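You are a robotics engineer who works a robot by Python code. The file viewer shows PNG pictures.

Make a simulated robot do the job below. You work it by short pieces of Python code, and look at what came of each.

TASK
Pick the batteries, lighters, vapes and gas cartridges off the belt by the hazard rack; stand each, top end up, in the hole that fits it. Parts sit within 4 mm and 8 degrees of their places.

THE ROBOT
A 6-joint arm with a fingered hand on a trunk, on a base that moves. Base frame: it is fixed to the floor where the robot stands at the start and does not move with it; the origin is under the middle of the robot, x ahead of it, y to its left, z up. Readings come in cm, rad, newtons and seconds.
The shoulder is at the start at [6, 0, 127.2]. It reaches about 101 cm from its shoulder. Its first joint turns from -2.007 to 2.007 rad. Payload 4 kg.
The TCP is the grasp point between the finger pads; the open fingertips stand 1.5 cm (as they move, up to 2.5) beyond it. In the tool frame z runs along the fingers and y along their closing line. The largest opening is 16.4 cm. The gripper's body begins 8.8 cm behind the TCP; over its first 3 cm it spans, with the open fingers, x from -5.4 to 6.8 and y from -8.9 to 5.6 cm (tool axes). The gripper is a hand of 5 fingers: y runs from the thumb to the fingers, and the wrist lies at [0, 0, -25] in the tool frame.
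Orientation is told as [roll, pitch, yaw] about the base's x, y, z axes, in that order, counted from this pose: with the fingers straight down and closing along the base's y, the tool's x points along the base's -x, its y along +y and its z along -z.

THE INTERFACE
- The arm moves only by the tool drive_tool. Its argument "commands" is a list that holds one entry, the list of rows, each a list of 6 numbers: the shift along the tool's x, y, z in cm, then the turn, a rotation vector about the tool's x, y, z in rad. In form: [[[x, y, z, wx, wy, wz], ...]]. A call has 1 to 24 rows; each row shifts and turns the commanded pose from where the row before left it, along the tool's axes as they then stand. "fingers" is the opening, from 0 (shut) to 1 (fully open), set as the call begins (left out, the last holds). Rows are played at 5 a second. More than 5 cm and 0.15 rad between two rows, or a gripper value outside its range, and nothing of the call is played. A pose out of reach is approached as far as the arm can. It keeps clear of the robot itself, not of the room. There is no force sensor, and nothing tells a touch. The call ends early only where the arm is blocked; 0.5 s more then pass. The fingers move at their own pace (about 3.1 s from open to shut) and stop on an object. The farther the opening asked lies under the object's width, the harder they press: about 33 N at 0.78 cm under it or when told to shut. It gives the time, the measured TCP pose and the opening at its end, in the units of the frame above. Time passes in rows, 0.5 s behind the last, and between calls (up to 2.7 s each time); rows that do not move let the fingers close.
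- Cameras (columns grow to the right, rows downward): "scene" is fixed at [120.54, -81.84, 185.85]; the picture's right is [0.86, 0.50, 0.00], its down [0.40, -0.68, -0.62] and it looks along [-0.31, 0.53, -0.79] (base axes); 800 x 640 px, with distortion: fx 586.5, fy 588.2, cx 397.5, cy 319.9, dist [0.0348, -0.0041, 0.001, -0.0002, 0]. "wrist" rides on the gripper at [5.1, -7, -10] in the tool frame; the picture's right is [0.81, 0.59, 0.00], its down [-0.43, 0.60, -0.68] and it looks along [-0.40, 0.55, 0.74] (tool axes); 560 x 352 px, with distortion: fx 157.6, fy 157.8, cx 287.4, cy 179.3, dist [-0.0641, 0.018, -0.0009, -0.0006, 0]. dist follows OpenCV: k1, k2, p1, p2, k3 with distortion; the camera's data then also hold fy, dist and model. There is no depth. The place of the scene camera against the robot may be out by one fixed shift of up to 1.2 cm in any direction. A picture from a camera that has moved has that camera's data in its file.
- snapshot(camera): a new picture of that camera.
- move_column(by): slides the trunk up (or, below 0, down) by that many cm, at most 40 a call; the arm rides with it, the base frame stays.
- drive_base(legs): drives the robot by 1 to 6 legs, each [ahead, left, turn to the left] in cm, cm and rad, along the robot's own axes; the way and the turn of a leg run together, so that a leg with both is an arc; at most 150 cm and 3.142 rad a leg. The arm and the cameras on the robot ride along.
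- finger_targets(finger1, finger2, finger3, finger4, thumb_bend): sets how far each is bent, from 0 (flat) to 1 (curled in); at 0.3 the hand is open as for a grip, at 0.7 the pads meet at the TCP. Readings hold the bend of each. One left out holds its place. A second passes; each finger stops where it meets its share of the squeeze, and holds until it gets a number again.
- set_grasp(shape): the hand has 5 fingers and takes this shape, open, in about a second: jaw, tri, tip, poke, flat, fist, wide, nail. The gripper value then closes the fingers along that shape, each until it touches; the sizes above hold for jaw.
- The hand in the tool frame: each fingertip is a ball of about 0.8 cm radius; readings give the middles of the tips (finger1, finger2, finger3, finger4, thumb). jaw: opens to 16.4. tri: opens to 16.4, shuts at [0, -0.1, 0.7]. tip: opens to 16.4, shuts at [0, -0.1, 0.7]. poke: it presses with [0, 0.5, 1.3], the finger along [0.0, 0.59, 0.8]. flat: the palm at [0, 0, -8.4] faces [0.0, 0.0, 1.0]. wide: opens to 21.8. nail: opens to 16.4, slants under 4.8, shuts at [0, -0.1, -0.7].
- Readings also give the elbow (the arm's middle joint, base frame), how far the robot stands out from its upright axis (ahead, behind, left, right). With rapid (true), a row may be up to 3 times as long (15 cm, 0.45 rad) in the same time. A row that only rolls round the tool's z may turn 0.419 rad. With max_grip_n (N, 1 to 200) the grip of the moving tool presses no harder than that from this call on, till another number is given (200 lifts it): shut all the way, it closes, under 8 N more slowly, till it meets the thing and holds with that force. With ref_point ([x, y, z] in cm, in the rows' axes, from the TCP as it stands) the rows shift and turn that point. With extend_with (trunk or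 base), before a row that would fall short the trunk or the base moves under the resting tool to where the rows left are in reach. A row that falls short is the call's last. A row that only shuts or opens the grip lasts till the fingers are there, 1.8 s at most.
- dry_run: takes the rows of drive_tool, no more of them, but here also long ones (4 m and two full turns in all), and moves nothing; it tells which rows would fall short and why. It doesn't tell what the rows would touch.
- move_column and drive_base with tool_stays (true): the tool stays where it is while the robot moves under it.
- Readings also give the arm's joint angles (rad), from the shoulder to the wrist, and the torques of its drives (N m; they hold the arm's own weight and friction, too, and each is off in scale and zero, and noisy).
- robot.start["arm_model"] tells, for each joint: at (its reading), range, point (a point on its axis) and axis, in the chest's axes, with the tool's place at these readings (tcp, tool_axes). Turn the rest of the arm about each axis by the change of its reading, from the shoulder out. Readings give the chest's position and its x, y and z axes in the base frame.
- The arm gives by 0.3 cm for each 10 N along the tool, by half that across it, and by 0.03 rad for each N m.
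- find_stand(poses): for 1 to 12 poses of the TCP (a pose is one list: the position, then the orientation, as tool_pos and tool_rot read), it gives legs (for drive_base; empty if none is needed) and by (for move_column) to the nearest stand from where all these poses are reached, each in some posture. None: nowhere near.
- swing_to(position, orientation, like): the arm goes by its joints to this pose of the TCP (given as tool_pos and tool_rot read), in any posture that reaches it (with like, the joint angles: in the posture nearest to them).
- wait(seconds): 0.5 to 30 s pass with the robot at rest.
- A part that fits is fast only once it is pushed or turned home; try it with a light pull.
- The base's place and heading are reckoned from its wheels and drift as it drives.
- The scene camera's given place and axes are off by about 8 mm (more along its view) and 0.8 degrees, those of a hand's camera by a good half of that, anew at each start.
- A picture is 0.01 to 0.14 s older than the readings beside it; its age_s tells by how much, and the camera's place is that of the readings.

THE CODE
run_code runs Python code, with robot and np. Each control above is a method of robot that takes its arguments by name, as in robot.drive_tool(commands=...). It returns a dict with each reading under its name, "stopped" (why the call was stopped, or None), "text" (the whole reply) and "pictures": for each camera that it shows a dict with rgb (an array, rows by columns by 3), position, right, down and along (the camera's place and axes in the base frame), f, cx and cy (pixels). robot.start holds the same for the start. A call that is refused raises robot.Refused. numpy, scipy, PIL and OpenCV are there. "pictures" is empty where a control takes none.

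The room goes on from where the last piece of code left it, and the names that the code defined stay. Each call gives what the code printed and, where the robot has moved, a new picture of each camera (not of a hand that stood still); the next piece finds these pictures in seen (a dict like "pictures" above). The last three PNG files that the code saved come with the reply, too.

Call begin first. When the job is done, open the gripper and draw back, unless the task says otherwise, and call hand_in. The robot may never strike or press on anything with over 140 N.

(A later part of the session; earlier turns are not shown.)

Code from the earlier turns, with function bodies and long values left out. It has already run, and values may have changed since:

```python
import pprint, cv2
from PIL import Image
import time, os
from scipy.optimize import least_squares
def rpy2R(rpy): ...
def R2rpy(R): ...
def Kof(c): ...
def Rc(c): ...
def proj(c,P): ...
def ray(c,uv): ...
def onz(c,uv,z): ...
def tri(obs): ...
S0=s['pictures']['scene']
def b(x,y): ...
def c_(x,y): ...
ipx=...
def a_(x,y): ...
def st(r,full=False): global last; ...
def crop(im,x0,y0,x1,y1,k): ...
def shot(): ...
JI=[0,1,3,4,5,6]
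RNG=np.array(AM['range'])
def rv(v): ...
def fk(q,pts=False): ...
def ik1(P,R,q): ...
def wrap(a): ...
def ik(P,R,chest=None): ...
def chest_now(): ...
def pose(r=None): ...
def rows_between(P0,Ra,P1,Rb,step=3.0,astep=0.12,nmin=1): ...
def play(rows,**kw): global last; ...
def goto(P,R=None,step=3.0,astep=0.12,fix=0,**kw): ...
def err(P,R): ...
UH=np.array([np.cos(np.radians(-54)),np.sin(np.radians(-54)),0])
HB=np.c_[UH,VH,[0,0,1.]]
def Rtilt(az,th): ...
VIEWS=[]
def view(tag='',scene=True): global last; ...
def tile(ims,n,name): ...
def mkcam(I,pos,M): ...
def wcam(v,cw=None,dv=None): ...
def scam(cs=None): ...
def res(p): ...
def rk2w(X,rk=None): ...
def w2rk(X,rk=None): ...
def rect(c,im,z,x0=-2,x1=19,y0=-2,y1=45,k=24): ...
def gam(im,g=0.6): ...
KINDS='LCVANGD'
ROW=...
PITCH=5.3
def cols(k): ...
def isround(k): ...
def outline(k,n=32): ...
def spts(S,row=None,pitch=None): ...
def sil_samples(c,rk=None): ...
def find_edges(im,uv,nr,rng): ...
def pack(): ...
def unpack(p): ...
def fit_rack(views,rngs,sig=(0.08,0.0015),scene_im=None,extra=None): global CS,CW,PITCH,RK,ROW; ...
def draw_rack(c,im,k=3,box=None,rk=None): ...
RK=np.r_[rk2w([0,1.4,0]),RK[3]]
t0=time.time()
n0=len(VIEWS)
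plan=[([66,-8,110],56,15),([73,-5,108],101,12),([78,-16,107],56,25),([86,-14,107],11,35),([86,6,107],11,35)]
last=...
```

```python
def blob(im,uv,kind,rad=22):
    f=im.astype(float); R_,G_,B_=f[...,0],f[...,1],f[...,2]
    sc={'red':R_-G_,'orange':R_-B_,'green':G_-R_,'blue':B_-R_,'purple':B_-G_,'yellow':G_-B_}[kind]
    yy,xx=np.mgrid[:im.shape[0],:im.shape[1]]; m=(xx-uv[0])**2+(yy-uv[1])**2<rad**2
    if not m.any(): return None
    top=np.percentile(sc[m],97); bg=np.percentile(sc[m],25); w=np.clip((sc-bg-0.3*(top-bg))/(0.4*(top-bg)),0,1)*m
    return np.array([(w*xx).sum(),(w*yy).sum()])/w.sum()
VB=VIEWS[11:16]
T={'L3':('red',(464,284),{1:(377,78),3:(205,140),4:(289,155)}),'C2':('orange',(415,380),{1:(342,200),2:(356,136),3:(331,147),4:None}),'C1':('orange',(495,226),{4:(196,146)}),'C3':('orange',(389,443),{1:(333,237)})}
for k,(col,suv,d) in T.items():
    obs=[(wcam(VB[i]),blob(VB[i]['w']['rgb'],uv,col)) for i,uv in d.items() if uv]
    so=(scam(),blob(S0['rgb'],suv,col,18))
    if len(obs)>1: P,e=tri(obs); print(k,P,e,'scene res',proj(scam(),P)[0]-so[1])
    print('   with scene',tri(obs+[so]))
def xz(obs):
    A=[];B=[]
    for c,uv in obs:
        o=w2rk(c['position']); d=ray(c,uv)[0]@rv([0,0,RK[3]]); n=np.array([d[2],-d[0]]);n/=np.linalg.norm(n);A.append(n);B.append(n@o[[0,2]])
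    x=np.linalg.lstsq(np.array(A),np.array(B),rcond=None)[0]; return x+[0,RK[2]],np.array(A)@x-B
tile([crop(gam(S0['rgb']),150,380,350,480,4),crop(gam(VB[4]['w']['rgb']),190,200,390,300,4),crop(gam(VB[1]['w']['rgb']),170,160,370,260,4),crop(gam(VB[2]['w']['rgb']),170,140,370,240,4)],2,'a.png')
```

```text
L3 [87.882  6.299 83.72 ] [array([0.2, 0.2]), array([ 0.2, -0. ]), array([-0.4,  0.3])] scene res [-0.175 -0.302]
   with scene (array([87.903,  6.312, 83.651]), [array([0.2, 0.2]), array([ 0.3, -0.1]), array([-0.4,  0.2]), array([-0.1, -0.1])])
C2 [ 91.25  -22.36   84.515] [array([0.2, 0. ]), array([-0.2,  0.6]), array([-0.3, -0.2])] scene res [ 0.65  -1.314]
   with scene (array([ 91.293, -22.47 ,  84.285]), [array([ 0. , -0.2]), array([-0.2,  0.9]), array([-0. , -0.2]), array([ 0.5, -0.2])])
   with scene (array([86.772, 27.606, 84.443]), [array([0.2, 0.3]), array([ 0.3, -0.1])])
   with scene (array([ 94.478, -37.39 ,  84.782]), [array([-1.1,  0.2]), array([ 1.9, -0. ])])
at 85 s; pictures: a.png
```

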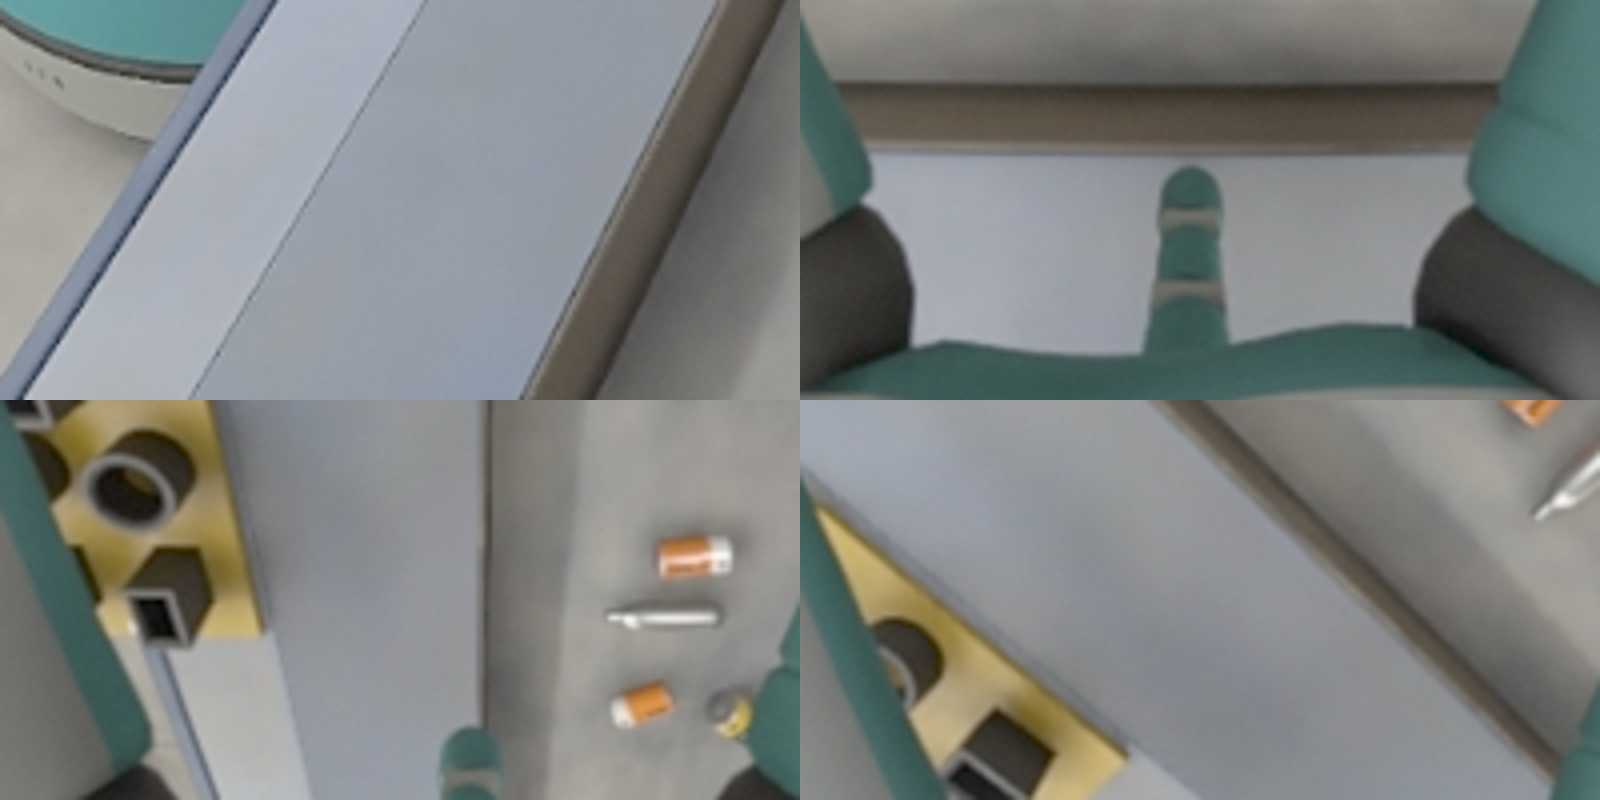

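```python
q=lambda x0,y0,x,y:(x0+(x+.5)/4-.5,y0+(y+.5)/4-.5)
sc=scam();c4=wcam(VB[4]);c1=wcam(VB[1]);c2=wcam(VB[2])
print('outer',xz([(sc,q(150,380,120,200)),(c1,q(170,160,175,320))]))
print('flat/slope',xz([(sc,q(150,380,310,200)),(c1,q(170,160,293,320)),(c2,q(170,140,370,372))]))
print('slope/skirt',xz([(sc,q(150,380,620,200)),(c1,q(170,160,478,100)),(c2,q(170,140,552,200)),(c4,q(190,200,300,153))]))
print('skirt low',xz([(sc,q(150,380,693,200)),(c1,q(170,160,492,100)),(c2,q(170,140,586,200)),(c4,q(190,200,300,86))]))
print('belt kink',xz([(sc,q(150,380,760,300)),(c1,q(170,160,575,100)),(c2,q(170,140,630,135))]))
BZ=82.7
for k,(u,v) in ipx.items():
    P=onz(scam(),[u,v],BZ+1.1); d=P[1]-P[0]
    print(k,P.mean(0)[:2],'rack',w2rk(P.mean(0))[:2],'len %.1f'%np.linalg.norm(d),'top dir %.0f'%np.degrees(np.arctan2(d[1],d[0])))
print('base in rack frame',w2rk([0,0,0]))
```

```text
outer (array([ 1.464, 95.606]), array([0., 0.]))
flat/slope (array([ 8.659, 95.379]), array([ 0.181, -0.168, -0.013]))
slope/skirt (array([19.219, 89.565]), array([ 0.086,  0.014, -0.071, -0.029]))
skirt low (array([19.919, 82.341]), array([ 0.356,  0.274, -0.61 , -0.013]))
belt kink (array([25.166, 83.598]), array([ 0.514,  0.573, -1.064]))
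L1 [72.751 97.682] rack [ 38.476 113.286] len 7.8 top dir -82
N1 [ 83.477 103.547] rack [ 50.121 117.005] len 4.5 top dir 176
A1 [69.183 78.95 ] rack [31.41  95.575] len 6.4 top dir -113
A2 [77.082 85.331] rack [ 40.378 100.337] len 5.9 top dir -42
N2 [68.282 53.156] rack [25.621 70.423] len 4.7 top dir 111
L2 [78.623 51.574] rack [35.472 66.903] len 7.3 top dir 137
N3 [71.85  40.393] rack [26.696 57.215] len 4.9 top dir -116
V1 [93.866 51.261] rack [50.377 63.697] len 8.1 top dir -156
A3 [74.673 30.77 ] rack [27.637 47.23 ] len 6.0 top dir 97
C1 [86.01  27.876] rack [38.218 42.233] len 5.0 top dir -151
D1 [95.717 35.893] rack [49.271 48.258] len 5.4 top dir -64
G1 [98.676 16.94 ] rack [48.573 29.088] len 9.1 top dir 129
L3 [88.733  6.377] rack [36.802 20.609] len 8.0 top dir 35
C2 [ 91.794 -22.2  ] rack [34.372 -8.03 ] len 5.1 top dir 20
G2 [ 92.112 -28.183] rack [ 33.547 -13.964] len 8.9 top dir -167
C3 [ 93.532 -37.68 ] rack [ 33.134 -23.557] len 5.1 top dir -143
D2 [102.58  -37.781] rack [ 41.998 -25.377] len 5.7 top dir 152
D3 [112.92  -29.315] rack [ 53.759 -19.032] len 5.9 top dir 121
G3 [100.72  -59.261] rack [ 36.087 -46.112] len 8.8 top dir 61
V2 [115.27  -48.605] rack [ 52.398 -38.417] len 7.7 top dir 127
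base in rack frame [-51.525  31.223 -96.606]
at 85 s; pictures: none, as the robot has not moved
```

```python
def fing(wait=0,**kw):
    global last
    r=robot.finger_targets(**kw); last=r
    if wait: r=robot.wait(seconds=wait); last=r
    return r
def tipsH(r=None): return np.array((r or last)['fingertips'])@HB
r=fing(2.5,finger3=1.0); r=fing(2,finger2=0.6,finger4=0.6); print(r['bend']); print(tipsH())
v=view('hand')
Image.fromarray(crop(v['w']['rgb'],160,110,420,310,5)).save('a.png')
Image.fromarray(crop(v['s']['rgb'],390,110,540,250,7)).save('b.png')
```

```text
[0.0, 0.6, 1.0, 0.6, 0.0]
[[ 9.558  6.912 -1.01 ]
 [-0.796  2.766  0.66 ]
 [ 2.062  0.047 -4.65 ]
 [-0.946 -2.749  0.78 ]
 [ 9.657 -7.004 -1.32 ]]
at 92 s; pictures: scene, wrist, a.png, b.png
```

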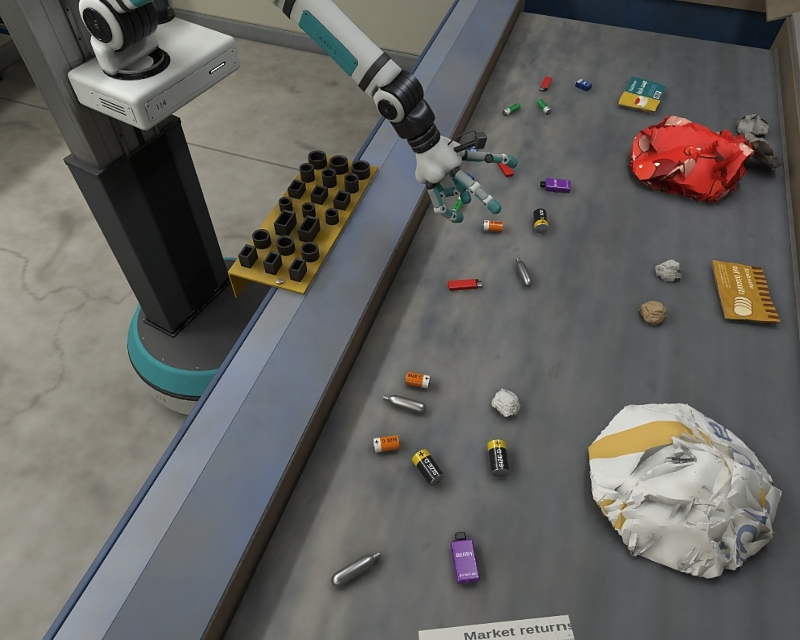

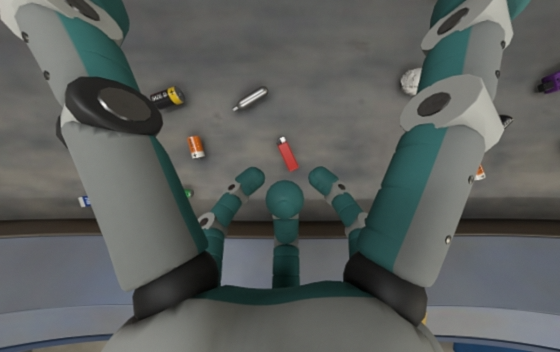

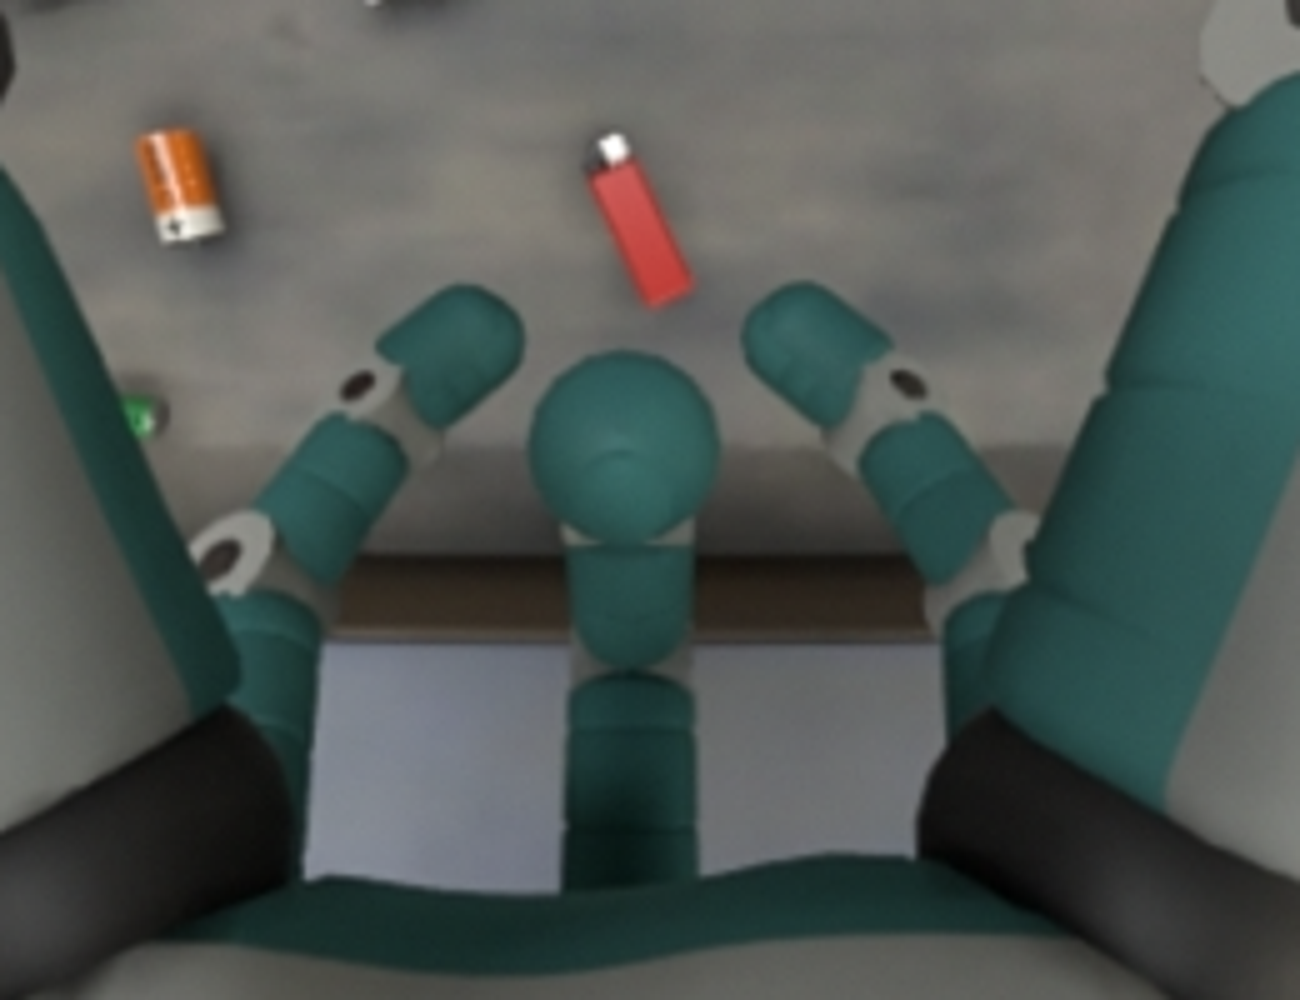

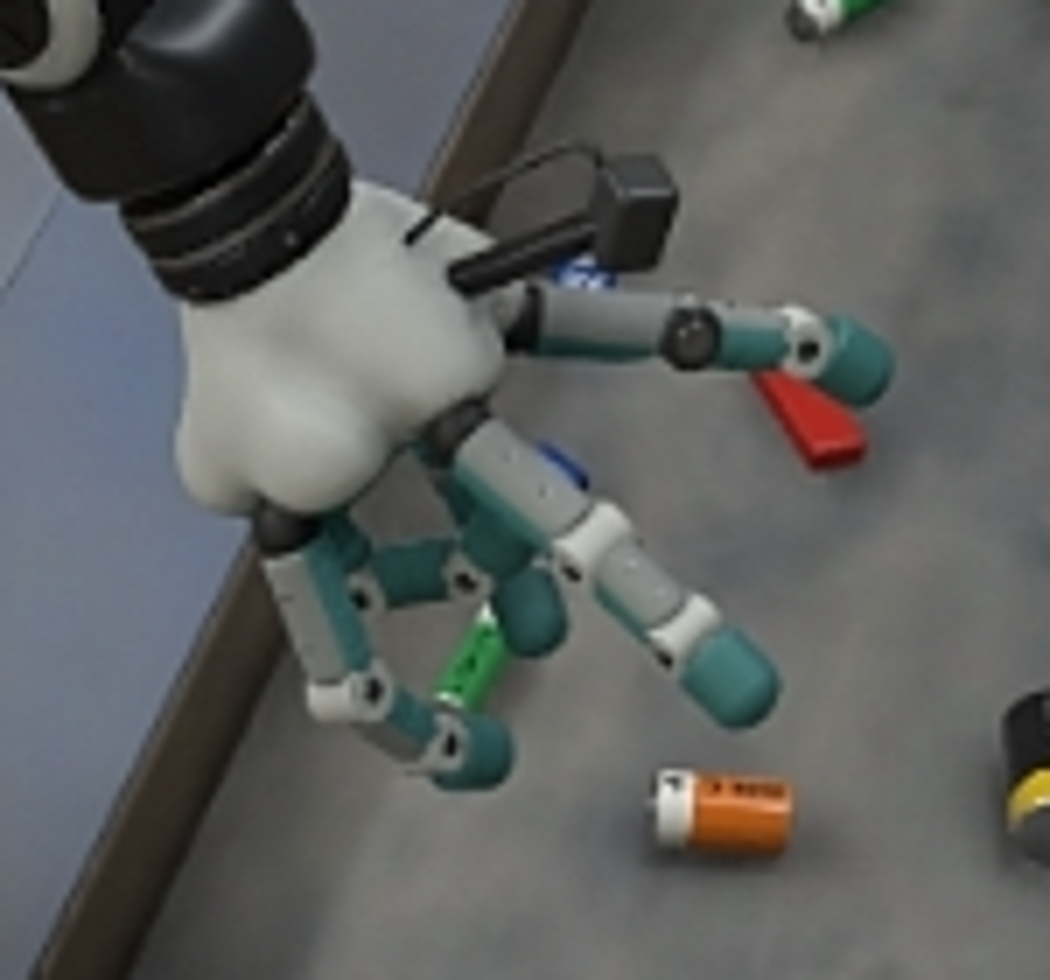

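```python
FAZ=np.radians([-18,54,126,198,270])
def hcam(): return wcam({'P':np.zeros(3),'R':np.eye(3)})
def onplane(c,uv,P0,n):
    d=ray(c,uv)[0]; return c['position']+d*((P0-c['position'])@n/(d@n))
def fingerpt(c,uv,i,off,P=np.zeros(3),R=np.eye(3)):
    e=R@[np.cos(FAZ[i]),np.sin(FAZ[i]),0]; n=R@[-np.sin(FAZ[i]),np.cos(FAZ[i]),0]; sg=np.sign((c['position']-P)@n)
    X=onplane(c,uv,P+sg*off*n,n)-P; return np.round([X@e,X@R[:,2]],2)
q5=lambda x,y:(160+(x+.5)/5-.5,110+(y+.5)/5-.5); q7=lambda x,y:(390+(x+.5)/7-.5,110+(y+.5)/7-.5)
hc=hcam()
print('tips proj',(proj(hc,np.array(v['r']['fingertips'])[1:4])-[160,110]+.5)*5-.5)
print('F4 tip',fingerpt(hc,q5(465,345),3,0),'DIP',fingerpt(hc,q5(358,385),3,.75),'PIP',fingerpt(hc,q5(222,560),3,.8))
print('F2 tip',fingerpt(hc,q5(803,342),1,0),'DIP',fingerpt(hc,q5(908,383),1,.75))
print('F4 curled tip',fingerpt(hc,(314,208),3,0),'DIP',fingerpt(hc,(284,201),3,.75),'PIP',fingerpt(hc,(235,217),3,.8))
print('scene F3 PIP',fingerpt(scam(),q7(362,597),2,.8,v['P'],v['R']),'DIP',fingerpt(scam(),q7(464,580),2,.75,v['P'],v['R']))
print('scene F4 PIP',fingerpt(scam(),q7(372,690),3,.8,v['P'],v['R']),'DIP',fingerpt(scam(),q7(451,743),3,.75,v['P'],v['R']),'base',fingerpt(scam(),q7(283,525),3,0,v['P'],v['R']))
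print('scene tips',(proj(scam(),v['P']+np.array(v['r']['fingertips'])@v['R'].T)-[390,110]+.5)*7-.5)
print('F3 tip radius',18.8/157.6*np.linalg.norm(np.array(v['r']['fingertips'])[2]-hc['position']))
```

```text
tips proj [[787.141 337.064]
 [624.566 471.964]
 [480.976 339.834]]
F4 tip [3.19 0.68] DIP [ 4.56 -0.62] PIP [ 5.83 -3.8 ]
F2 tip [3.25 0.76] DIP [ 4.61 -0.59]
F4 curled tip [-1.93 -3.8 ] DIP [-0.2  -3.38] PIP [ 3.22 -3.92]
scene F3 PIP [ 3.02 -3.83] DIP [-0.14 -3.29]
scene F4 PIP [-17.27  -9.78] DIP [-13.75  -5.67] base [-13.34 -12.94]
scene tips [[743.622 690.244]
 [483.802 739.03 ]
 [505.277 507.516]
 [531.097 625.334]
 [854.772 372.811]]
F3 tip radius 0.9912392427877299
at 92 s; pictures: none, as the robot has not moved
```

```python
TWO=np.zeros(3)   # odometry -> world: dx,dy,dyaw
def o2w(P,R=None):
    Rz=rv([0,0,TWO[2]]); P=Rz@np.array(P,float)+[TWO[0],TWO[1],0]; return P if R is None else (P,Rz@R)
def w2o(P,R):
    Rz=rv([0,0,TWO[2]]); return Rz.T@(np.array(P,float)-[TWO[0],TWO[1],0]),Rz.T@R
def pose(r=None):
    r=r or last; return o2w(r['tool_pos'],rpy2R(r['tool_rot']))
def chest_now():
    a=np.array(last['chest axes']); return np.r_[o2w(last['chest position']),np.arctan2(a[0,1],a[0,0])+TWO[2]]
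RYAW=np.degrees(RK[3]); BZ=82.6
# sizes: length, half width (pinched), half thickness, pinch distance from top end
DIM={'C':(5.0,1.3,1.3,1.15),'D':(6.1,1.66,1.66,1.4),'A':(6.5,0.91,0.91,1.4),'N':(4.85,1.31,0.86,1.2),'L':(8.0,1.2,0.6,2.3),'V':(7.9,1.9,0.9,2.4),'G':(8.8,1.1,1.1,3.1)}
IT={}
for k,(u,v_) in ipx.items():
    P=onz(scam(),[u,v_],BZ+DIM[k[0]][2]); d=P[1]-P[0]; IT[k]=np.r_[P.mean(0)[:2],np.arctan2(d[1],d[0])]
JUNK=[(onz(scam(),[uv],BZ+h)[0],r) for uv,h,r in [((506,402),2.5,3.4),((668,270),2.5,3.6),((653,312),2.5,3.6),((745,292),0,9),((690,160),6,20),((685,485),5,18),((642,95),0,9)]]
print([(w2rk(p)[:2].round(0).tolist(),r) for p,r in JUNK])
PLACED={}
BT=np.array([0,.1,.2,.3,.4,.5,.6,.7,.75,.8,.9,1.]); BR=np.array([11.8,11.2,10.2,9.0,6.95,4.9,2.87,.83,-.17,-.8,-1.77,-2.1]); BZ_=np.array([-1.1,-.7,0,.7,.7,.7,.7,.7,0,-.8,-2.66,-4.6])
def _fj(a,b):
    p0=np.array([4.45,-8.85]);d=lambda t:np.array([np.sin(t),np.cos(t)])
    p1=p0+5.2*d(a);p2=p1+3.4*d(a-b);return np.array([p0,p1,p2,p2+2.15*d(a-1.8*b)])
FJ=np.array([_fj(*least_squares(lambda x:_fj(*x)[3]-[r_,z_],[0.3,0.6],bounds=([-1,0],[1.2,1.6])).x) for r_,z_ in zip(BR,BZ_)])
def fjoints(i,bend):
    J=np.array([[np.interp(bend,BT,FJ[:,j,k]) for k in range(2)] for j in range(4)])
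    return np.c_[J[:,0]*np.cos(FAZ[i]),J[:,0]*np.sin(FAZ[i]),J[:,1]]
def bend_for_r(r): return float(np.interp(-r,-BR,BT))
def hand_spheres(bends):
    S=[];nm=[]
    for i,b_ in enumerate(bends):
        J=fjoints(i,b_)
        for j in range(3):
            for t in (0,.25,.5,.75): S.append(np.r_[J[j]*(1-t)+J[j+1]*t,0.92]);nm.append('f%d.%d'%(i+1,j))
        S.append(np.r_[J[3],0.82]);nm.append('tip%d'%(i+1))
    for a in np.arange(20)*np.pi/10:
        for z,r_ in((-9.9,4.5),(-12.4,4.5),(-15,3.2),(-18,3.3)): S.append([r_*np.cos(a),r_*np.sin(a),z,1.15]);nm.append('palm')
    S.append([0,0,-22,5]);nm.append('wrist');S.append([0,0,-25,5.5]);nm.append('wrist')
    S.append(np.r_[UH*9.4+[0,0,-11],2.4]);nm.append('cam');S.append(np.r_[UH*7+[0,0,-12],1.5]);nm.append('cam')
    return np.array(S),nm
def segd(X,A,B):
    d=B-A;t=np.clip((X-A)@d/(d@d),0,1);return np.linalg.norm(X-A-t[:,None]*d,axis=1)
RAIL=np.array([[1.0,0],[1.0,95.9],[8.7,95.9],[19.3,89.8],[20,89],[20,0]])
def boxd(X,lo,hi): return np.linalg.norm(np.maximum(np.maximum(np.array(lo)-X,X-np.array(hi)),0),axis=1)
def hole(k,col): return rk2w([col*PITCH,ROW[k][0],0])
def env_dist(X,skip=(),belt=True):
    Xr=w2rk(X); xz_=np.c_[Xr[:,0],X[:,2]]; D={}
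    if belt: D['belt']=np.where(Xr[:,0]>15,X[:,2]-BZ,99)
    d=np.min([segd(xz_,RAIL[i],RAIL[i+1]) for i in range(len(RAIL)-1)],0)
    ins=(xz_[:,0]>1)&(xz_[:,0]<20)&(xz_[:,1]<np.interp(xz_[:,0],RAIL[1:5,0],RAIL[1:5,1])); D['rail']=np.where(ins,-d,d)
    D['plate']=boxd(Xr,[-8.4,-4.6,-6],[8.4,38.6,0])
    if boxd(Xr,[-8.4,-4.6,-6],[8.4,38.6,9]).min()<8:
        for k in KINDS:
            y,h,hx,hy=ROW[k]
            for c in cols(k):
                for nm,(h_,hx_,hy_) in [('sl',(h,hx,hy))]+([('it',(DIM[k][0],DIM[k][2],DIM[k][1]))] if (k,c) in PLACED else []):
                    if isround(k): D['%s%s%s'%(nm,k,c)]=np.hypot(np.maximum(np.hypot(Xr[:,0]-c*PITCH,Xr[:,1]-y)-hx_,0),np.maximum(Xr[:,2]-h_,0))
                    else: D['%s%s%s'%(nm,k,c)]=boxd(Xr,[c*PITCH-hx_,y-hy_,0],[c*PITCH+hx_,y+hy_,h_])
    for k,p in IT.items():
        if k in skip: continue
        L,hw,ht,_=DIM[k[0]]; Xi=(X-[p[0],p[1],BZ+ht])@rv([0,0,p[2]])
        D[k]=np.hypot(np.maximum(np.hypot(Xi[:,1],Xi[:,2])-hw,0),np.maximum(np.abs(Xi[:,0])-L/2,0)) if isround(k[0]) else boxd(Xi,[-L/2,-hw,-ht],[L/2,hw,ht])
    for i,(p,r_) in enumerate(JUNK): D['junk%d'%i]=np.linalg.norm(X-p,axis=1)-r_
    return D
def clearance(P,R,bends,q=None,chest=None,skip=(),n=3,ignore=()):
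    S,nm=hand_spheres(bends); X=P+S[:,:3]@R.T; rad=S[:,3]
    if q is not None:
        ch=chest_now() if chest is None else chest; o=fk(q,True)[2]@rv([0,0,ch[3]]).T+ch[:3]
        A=np.array([o[4]*(1-t)+o[2]*t for t in np.linspace(.1,1,10)]+[o[2]*(1-t)+o[1]*t for t in np.linspace(0,.8,5)])
        X=np.r_[X,A];rad=np.r_[rad,np.full(10,5.2),np.full(5,6.5)];nm=nm+['forearm']*10+['upper']*5
    out=[]
    for k,d in env_dist(X,skip).items():
        d=d-rad
        if k=='belt': d=np.where([x in ignore for x in nm],99,d)
        i=d.argmin(); out.append((round(float(d[i]),2),k,nm[i]))
    return sorted(out)[:n]
def pinch_r(kind): return (DIM[kind][1]+0.8)/0.951
def pinch_pt(kind): return UH*(-0.309*pinch_r(kind))+[0,0,0.7]
def pick_pose(name,th,p=None,e=None,h=None,flip=False):
    k=name[0];L,hw,ht,e0=DIM[k];p=IT[name] if p is None else p;e=e0 if e is None else e
    a=np.array([np.cos(p[2]),np.sin(p[2]),0]); G=np.r_[p[:2],BZ+(h or max(ht,0.95))]+a*(L/2-e)
    R=Rtilt(np.degrees(p[2])+(0 if flip else 180),th); return G-R@pinch_pt(k),R
def ins_pose(k,col,up,psi=35,az=180):
    L,hw,ht,e=DIM[k]; R=Rtilt(RYAW+az,-psi); G=hole(k,col)+[0,0,up+L-e]; return G-R@pinch_pt(k),R
P,R=pick_pose('C1',55); sol=ik(P,R); print(P,sol); print(clearance(P,R,[0,.58,1,.58,0],sol[0][1],skip=['C1'],n=6))
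for k in 'LCNGD':
    for col in (1,-1):
        P,R=ins_pose(k,col,1.3); sol=ik(P,R); b_=bend_for_r(pinch_r(k))
        print(k,col,[(round(m,2),x.round(2).tolist()) for m,x in sol],clearance(P,R,[.6,b_,1,b_,.6],n=2))
```

```text
[([53.0, -8.0], 3.4), ([81.0, 40.0], 3.6), ([78.0, 25.0], 3.6), ([98.0, 41.0], 9), ([83.0, 80.0], 20), ([85.0, -15.0], 18), ([69.0, 119.0], 9)]
[84.699 27.036 84.86 ] [(np.float64(0.2859172382534241), array([-0.273,  1.408,  0.   ,  1.086,  2.576,  0.35 , -0.222])), (np.float64(0.08251852507410717), array([-0.273,  1.408,  0.   ,  1.086, -0.565, -0.35 ,  2.919]))]
[(0.21, 'belt', 'tip2'), (1.63, 'rail', 'wrist'), (2.17, 'slD1', 'forearm'), (2.18, 'A3', 'f4.0'), (3.08, 'plate', 'forearm'), (3.54, 'slG1', 'forearm')]
L 1 [(np.float64(0.54), [0.51, 0.53, 0.0, 2.02, -1.82, -0.39, 0.6]), (np.float64(0.46), [0.51, 0.53, 0.0, 2.02, 1.32, 0.39, -2.54])] [(1.67, 'slL0', 'f5.2'), (1.7, 'slL1', 'tip1')]
L -1 [(np.float64(0.29), [0.7, 0.39, 0.0, 2.28, -1.7, -0.47, 0.3]), (np.float64(0.16), [0.7, 0.39, 0.0, 2.28, 1.44, 0.47, -2.85])] [(1.7, 'slL-1', 'tip1'), (3.35, 'slC-1', 'tip1')]
C 1 [(np.float64(0.43), [0.41, 0.51, 0.0, 2.13, -1.5, -0.33, 0.35]), (np.float64(0.22), [0.41, 0.51, 0.0, 2.13, 1.64, 0.33, -2.79])] [(0.08, 'slV0.5', 'f1.2'), (0.67, 'slL0', 'f5.2')]
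C -1 [(np.float64(0.17), [0.59, 0.37, 0.0, 2.4, -1.37, -0.42, 0.04]), (np.float64(-0.1), [0.59, 0.37, 0.0, 2.4, 1.77, 0.42, -3.1])] [(0.75, 'slC-1', 'tip1'), (1.93, 'slL-1', 'f4.2')]
N 1 [(np.float64(0.22), [0.0, 0.4, 0.0, 2.35, -0.49, -0.24, -0.31]), (np.float64(0.17), [0.0, 0.4, 0.0, 2.35, 2.65, 0.24, 2.83])] [(0.44, 'slN0', 'f5.2'), (0.61, 'slN1', 'tip1')]
N -1 [(np.float64(-0.1), [0.09, 0.24, 0.0, 2.66, -0.44, -0.38, -0.45]), (np.float64(-0.1), [0.09, 0.24, 0.0, 2.66, 2.71, 0.38, 2.69])] [(0.61, 'slN-1', 'tip1'), (1.77, 'slG-1', 'f2.2')]
G 1 [(np.float64(0.19), [-0.16, 0.33, 0.0, 2.37, -0.11, -0.17, -0.54]), (np.float64(-0.17), [-0.16, 0.33, 0.0, 2.37, 3.03, 0.17, 2.6])] [(1.67, 'slG1', 'tip5'), (1.82, 'slG0', 'f5.2')]
G -1 [(np.float64(-0.13), [-0.14, 0.13, 0.0, 2.7, -0.1, -0.3, -0.58]), (np.float64(-0.18), [-0.14, 0.13, 0.0, 2.7, 3.05, 0.3, 2.56])] [(1.67, 'slG-1', 'tip1'), (3.08, 'slN-1', 'f5.2')]
D 1 [(np.float64(0.2), [-0.32, 0.37, 0.0, 2.36, 0.36, -0.21, -0.88]), (np.float64(0.08), [-0.32, 0.37, 0.0, 2.36, -2.78, 0.21, 2.26])] [(1.23, 'slD1', 'tip5'), (1.27, 'slG0', 'f5.2')]
D -1 [(np.float64(-0.12), [-0.38, 0.19, 0.0, 2.69, 0.32, -0.35, -0.77]), (np.float64(-0.12), [-0.38, 0.19, 0.0, 2.69, -2.83, 0.35, 2.37])] [(1.23, 'slD-1', 'tip5'), (2.46, 'slG-1', 'tip4')]
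at 92 s; pictures: none, as the robot has not moved
```

```python
def floorview(c,im,z=0,k=3):
    xs,ys=np.meshgrid(np.arange(-130,30,1/k),np.arange(200,-130,-1/k)); X=rk2w(np.c_[xs.ravel(),ys.ravel(),np.full(xs.size,z-RK[2])])
    Xc=(X-c['position'])@Rc(c).T; uv=proj(c,X).astype(np.float32); uv[(Xc[:,2]<1)|(np.abs(Xc[:,:2]/Xc[:,2:]).max(1)>2.4)]=-9
    o=cv2.remap(gam(im,.7),uv[:,0].reshape(xs.shape),uv[:,1].reshape(xs.shape),cv2.INTER_LINEAR)
    cv2.line(o,(int(131.5*k),0),(int(131.5*k),o.shape[0]),(255,0,0),1)
    for y in range(-100,200,50): cv2.putText(o,str(y),(0,int((200-y)*k)),0,.5,(255,255,0),1)
    return o
tile([floorview(wcam(VIEWS[i]),VIEWS[i]['w']['rgb']) for i in (10,7,2)]+[floorview(scam(),S0['rgb'])],4,'a.png')
tile([gam(VIEWS[i]['w']['rgb']) for i in (10,7,6,11)],2,'b.png')
print(w2rk(onz(scam(),[(146,128),(236,65),(80,104)],108)))
```

```text
[[-39.175  19.684  11.394]
 [-33.741  50.716  11.394]
 [-58.412  22.417  11.394]]
at 92 s; pictures: a.png, b.png
```

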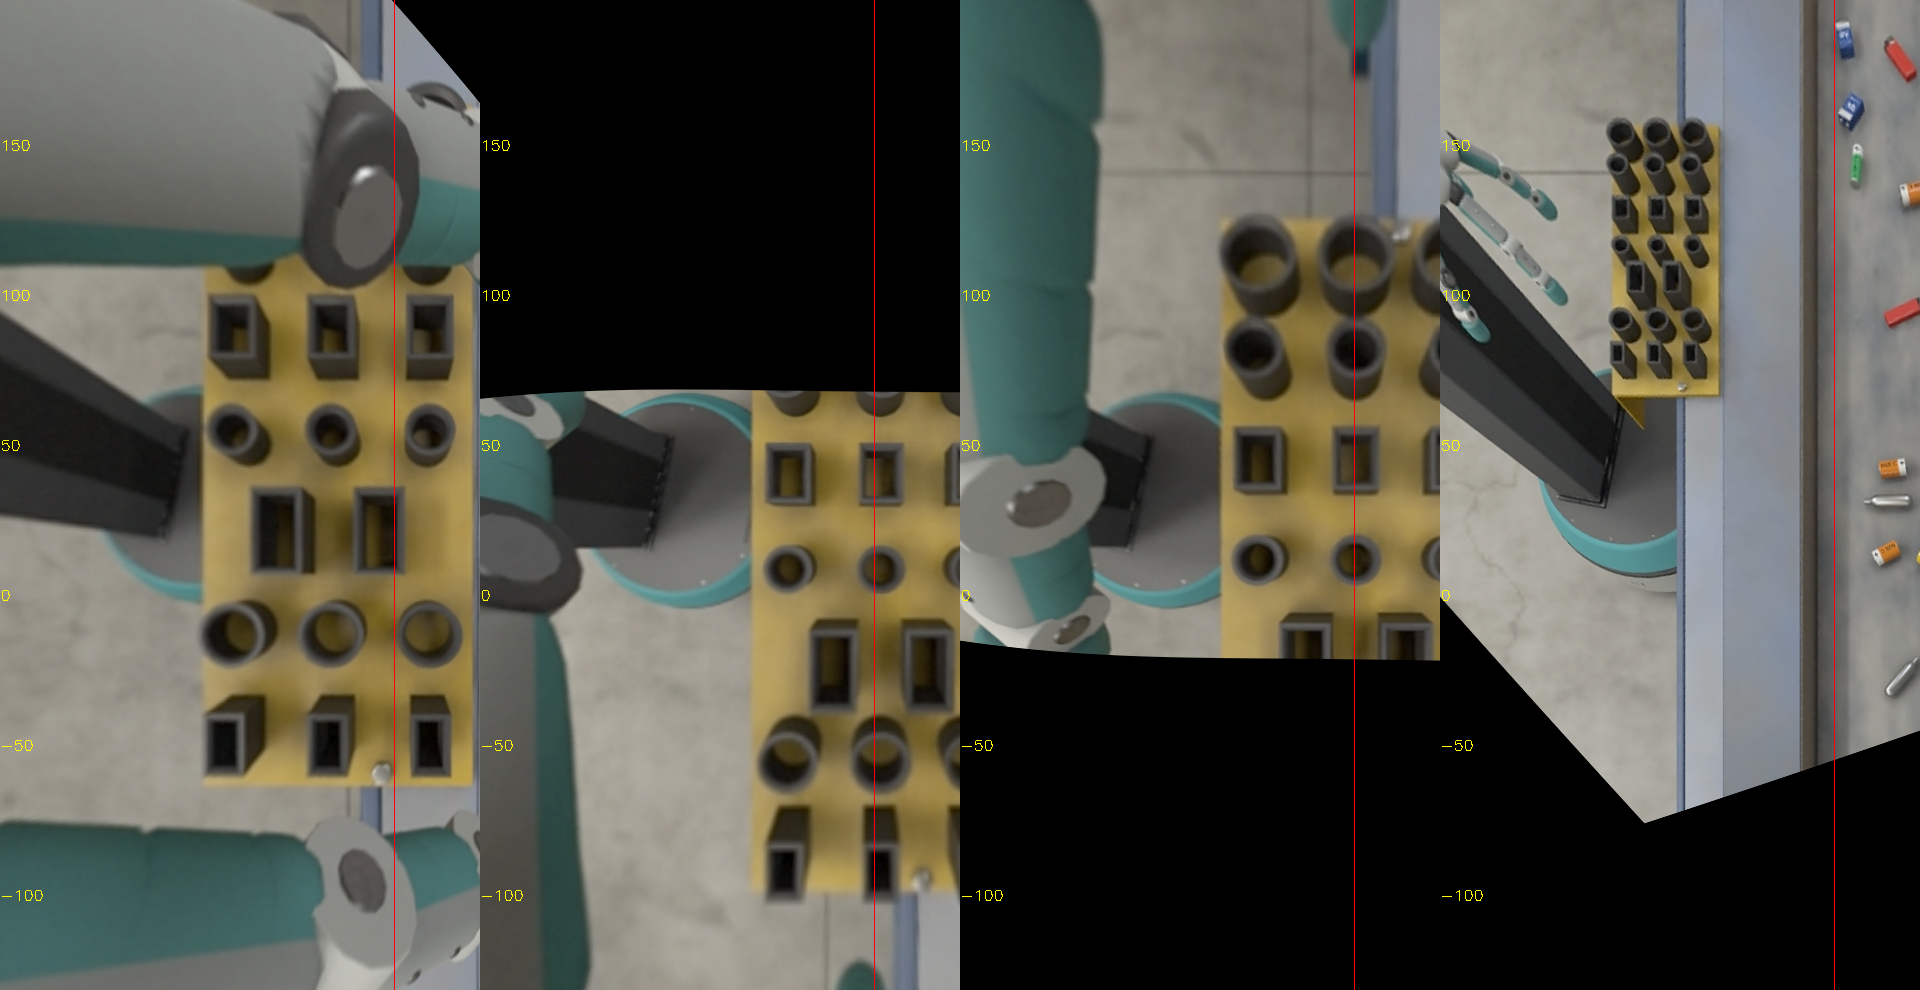

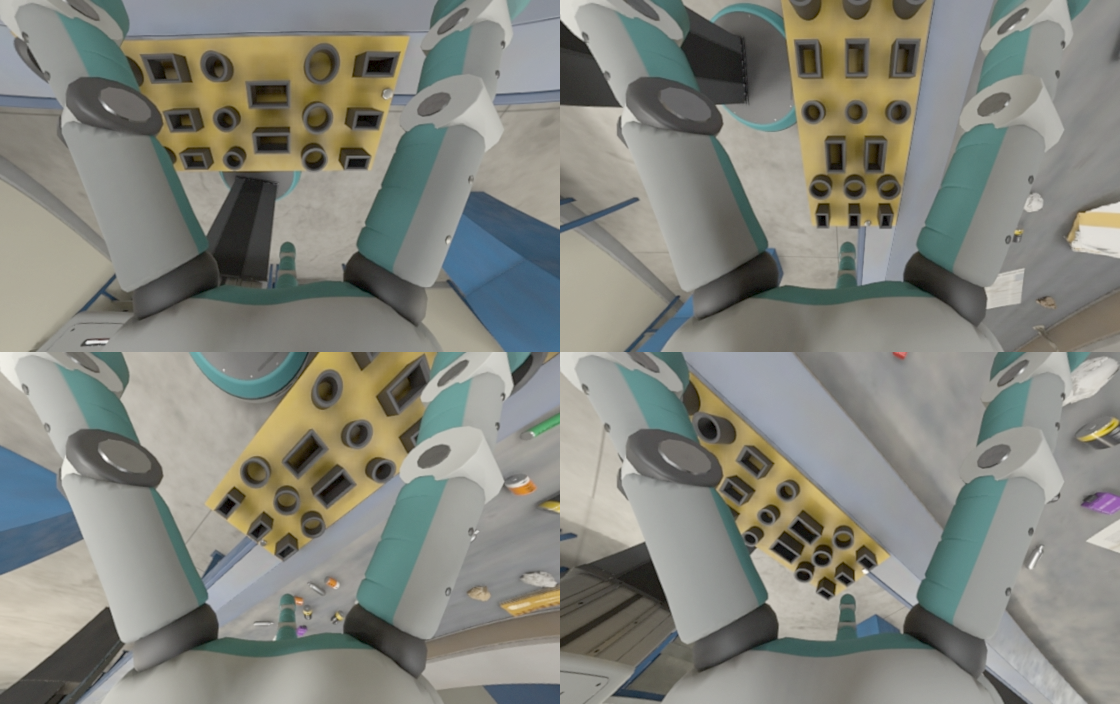

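```python
print('bin',w2rk(onz(wcam(VIEWS[10]),[(478,191),(560,240)],0))[:,:2],w2rk(onz(wcam(VIEWS[11]),[(316,263)],0))[:,:2],w2rk(onz(wcam(VIEWS[7]),[(217,248)],0))[:,:2])
print('leg -y',w2rk(onz(wcam(VIEWS[6]),[(216,198)],0))[:,:2],'leg +y',w2rk(onz(wcam(VIEWS[2]),[(287,237)],0))[:,:2], 'stair',w2rk(onz(wcam(VIEWS[7]),[(78,198)],0))[:,:2])
print('wall +y',w2rk(onz(scam(),[(300,50),(400,68)],0))[:,:2],'end of belt',w2rk(onz(scam(),[(600,26),(750,45)],BZ))[:,:2])
def chest_at(bx,by,z,h=None): return np.r_[rk2w([bx,by,0])[:2],z,chest_now()[3] if h is None else h]
def best_ik(P,R,ch,ref=None):
    "solutions, with |q5| and joint margins"
    return [(min(m,abs(x[5])-0.15,x[3]-0.35),x) for m,x in ik(P,R,ch)]
def track(poses,q,ch):
    out=[];Rz=rv([0,0,ch[3]])
    for P,R in poses:
        q=ik1(Rz.T@(P-ch[:3]),Rz.T@R,q)
        if q is None: return None
        out.append(q)
    return np.array(out)
def qmargin(Q):
    Q=np.atleast_2d(Q); m=np.minimum(Q-RNG[:,0],RNG[:,1]-Q)[:,JI].min(); return min(m,np.abs(Q[:,5]).min()-0.12,Q[:,3].min()-0.3)
def plan_stand(poses,bends,skip=(),bxs=(-36,-40,-45,-50,-56,-62),bys=None,zs=(112,120,127,135,144),top=3,near=None):
    wy=w2rk(poses[0][0]-25*poses[0][1][:,2])[1]; out=[]
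    for bx in bxs:
        for by in (bys if bys is not None else np.clip(wy+np.array([-40,-25,-12,0,12,25,40]),-55,120)):
            for z in zs:
                ch=chest_at(bx,by,z)
                for m,q in ik(*poses[0],ch):
                    if m<0.05: continue
                    Q=track(poses[1:],q,ch)
                    if Q is None: continue
                    Q=np.r_[[q],Q]; out.append([qmargin(Q),bx,by,z,Q])
    out.sort(key=lambda o:-o[0]); res=[]
    for m,bx,by,z,Q in out[:40]:
        S=[c for c in clearance(*poses[0],bends,Q[0],chest_at(bx,by,z),skip,n=40) if c[2] in('forearm','upper')]; cl=S[0][0] if S else 9
        res.append((min(m,0.45)+0.05*min(cl,5)-0.3*(cl<2)-0.002*max(0,bx+45),round(m,2),cl,bx,round(by,1),z,Q[0]))
    res.sort(key=lambda o:-o[0]); return res[:top]
P,R=pick_pose('C1',55); t0=time.time()
for o in plan_stand([(P,R),(P+[0,0,8],R),(P+[0,0,18],R)],[0,.58,1,.58,0],['C1'],top=5): print(o)
print(time.time()-t0)
ps=[ins_pose(k,c,u) for k,c,u in [('L',1,1),('L',-1,1),('A',-1,1),('D',-1,1),('D',1,1),('D',1,14),('A',-1,14),('L',-1,14)]]
for o in plan_stand(ps,[.6,.6,1,.6,.6],bxs=(-56,-62,-68,-75),bys=(0,17,31),zs=(105,112,120,127,135,144),top=6): print(o)
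```

```text
bin [[ -86.929 -178.096]
 [-160.518 -314.934]] [[ -88.602 -135.268]] [[ -84.762 -133.366]]
leg -y [[  11.731 -109.049]] leg +y [[  2.525 175.741]] stair [[-211.431  -64.951]]
wall +y [[-123.092  250.56 ]
 [ -57.647  252.388]] end of belt [[ 50.138 161.091]
 [101.452 164.138]]
(0.626, np.float64(0.46), 3.88, -36, np.float64(23.4), 135, array([-0.461,  1.396,  0.   ,  1.494, -0.048, -0.708,  2.529]))
(0.623, np.float64(0.47), 3.82, -36, np.float64(23.4), 144, array([-0.461,  1.657,  0.   ,  1.217, -0.049, -0.692,  2.53 ]))
(0.615, np.float64(0.56), 3.66, -36, np.float64(60.4), 135, array([ 0.275,  1.441,  0.   ,  1.347,  2.12 ,  0.736, -0.259]))
(0.6105, np.float64(0.52), 3.57, -36, np.float64(60.4), 127, array([ 0.275,  1.227,  0.   ,  1.534,  2.094,  0.722, -0.225]))
(0.6094999999999999, np.float64(0.6), 3.55, -36, np.float64(60.4), 144, array([ 0.275,  1.713,  0.   ,  1.044,  2.09 ,  0.72 , -0.219]))
1.652942180633545
(np.float64(0.6056987822849741), np.float64(0.36), 9, -75, 17, 105, array([ 0.069,  0.56 ,  0.   ,  1.328,  0.239,  0.673, -1.031]))
(np.float64(0.5986330801037297), np.float64(0.35), 9, -75, 31, 105, array([ 0.273,  0.727,  0.   ,  1.061,  0.356,  0.828, -1.265]))
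(np.float64(0.5346815836635019), np.float64(0.28), 9, -68, 31, 105, array([ 0.325,  0.525,  0.   ,  1.383,  0.435,  0.736, -1.395]))
(np.float64(0.4843566724094248), np.float64(0.23), 9, -68, 17, 105, array([ 0.102,  0.368,  0.   ,  1.615,  0.302,  0.59 , -1.124]))
(np.float64(0.48051998592403183), np.float64(0.23), 9, -68, 0, 105, array([-0.213,  0.306,  0.   ,  1.702, -0.024,  0.524, -0.59 ]))
(np.float64(0.4540754676366751), np.float64(0.2), 9, -75, 0, 112, array([-0.21 ,  0.565,  0.   ,  1.501, -0.024,  0.465, -0.591]))
at 92 s; pictures: none, as the robot has not moved
```

```python
for o in plan_stand(ps,[.6,.6,1,.6,.6],bxs=(-36,-42,-50,-60),bys=(-45,-35,-25,55,65,75),zs=(112,120,127,135,144),top=6): print(o)
for nme in IT:
    P,R=pick_pose(nme,55); b_=bend_for_r(pinch_r(nme[0])+0.8)
    cl=[c for c in clearance(P,R,[0,b_,1,b_,0],skip=[nme],n=4) if c[1]!='belt'][:2]
    o=plan_stand([(P,R),(P+[0,0,8],R),(P+[0,0,18],R)],[0,b_,1,b_,0],[nme],top=1) if cl[0][0]>-0.5 else []
    print(nme,cl,[(float(x[1]),x[2],x[3],float(x[4]),x[5]) for x in o])
```

```text
(np.float64(0.5293580160285305), np.float64(0.29), 9, -42, 65, 144, array([ 0.985,  1.391,  0.   ,  0.865, -2.324, -0.811,  0.778]))
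(np.float64(0.5288404620850959), np.float64(0.28), 9, -60, 55, 112, array([ 0.688,  0.894,  0.   ,  0.95 ,  0.568,  0.961, -1.759]))
(np.float64(0.5221616634305999), np.float64(0.27), 9, -50, 65, 135, array([ 0.883,  1.33 ,  0.   ,  0.735, -2.437, -0.891,  1.035]))
(np.float64(0.4861890140243692), np.float64(0.24), 9, -50, 65, 127, array([ 0.883,  1.181,  0.   ,  0.809, -2.473, -0.949,  1.095]))
(np.float64(0.4768820967596845), np.float64(0.23), 9, -50, 65, 120, array([ 0.883,  1.087,  0.   ,  0.805,  0.629,  1.027, -1.976]))
(np.float64(0.4768241357691434), np.float64(0.23), 9, -50, 65, 120, array([ 0.883,  1.087,  0.   ,  0.805, -2.512, -1.027,  1.166]))
L1 [(0.41, 'A2', 'f3.0'), (3.7, 'A1', 'palm')] [(0.37, 9.94, -36, 67.0, 112)]
N1 [(1.75, 'L1', 'f3.0'), (7.75, 'rail', 'wrist')] [(0.45, 7.38, -36, 83.3, 112)]
A1 [(-0.37, 'rail', 'palm'), (8.92, 'N2', 'palm')] [(0.63, 9, -45, 77.2, 135)]
A2 [(4.77, 'A1', 'f4.2'), (4.91, 'junk4', 'wrist')] []
N2 [(-1.88, 'rail', 'f2.1'), (3.74, 'L2', 'f4.2')] []
L2 [(-0.01, 'N2', 'f2.1'), (3.29, 'rail', 'palm')] [(0.62, 9, -50, 85.8, 120)]
N3 [(-3.81, 'rail', 'palm'), (-0.48, 'A3', 'f2.1')] []
V1 [(2.33, 'L2', 'palm'), (5.88, 'D1', 'f2.1')] [(0.54, 7.72, -36, 99.1, 112)]
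A3 [(-0.08, 'N3', 'f3.0'), (1.85, 'rail', 'f2.1')] [(0.45, 9, -36, 95.1, 127)]
C1 [(1.63, 'rail', 'wrist'), (2.24, 'A3', 'f4.0')] [(0.46, 3.88, -36, 23.4, 135)]
D1 [(3.62, 'C1', 'f4.1'), (3.75, 'G1', 'palm')] []
G1 [(2.04, 'C1', 'palm'), (4.04, 'D1', 'palm')] [(0.6, 12.51, -36, 60.6, 112)]
L3 [(1.0, 'G1', 'palm'), (11.25, 'C1', 'f2.1')] []
C2 [(-0.22, 'G2', 'f4.2'), (0.76, 'junk0', 'palm')] []
G2 [(-1.87, 'rail', 'palm'), (0.25, 'C2', 'f4.2')] []
C3 [(-1.43, 'rail', 'palm'), (4.89, 'G2', 'f4.2')] []
D2 [(0.6, 'C3', 'f3.0'), (2.52, 'G2', 'palm')] [(0.58, 8.87, -50, -23.7, 112)]
D3 [(-1.53, 'junk0', 'palm'), (6.53, 'junk5', 'tip5')] []
G3 [(3.56, 'V2', 'palm'), (5.28, 'D2', 'palm')] []
V2 [(0.58, 'D2', 'palm'), (4.5, 'D3', 'palm')] [(0.35, 10.54, -36, -18.4, 112)]
at 92 s; pictures: none, as the robot has not moved
```

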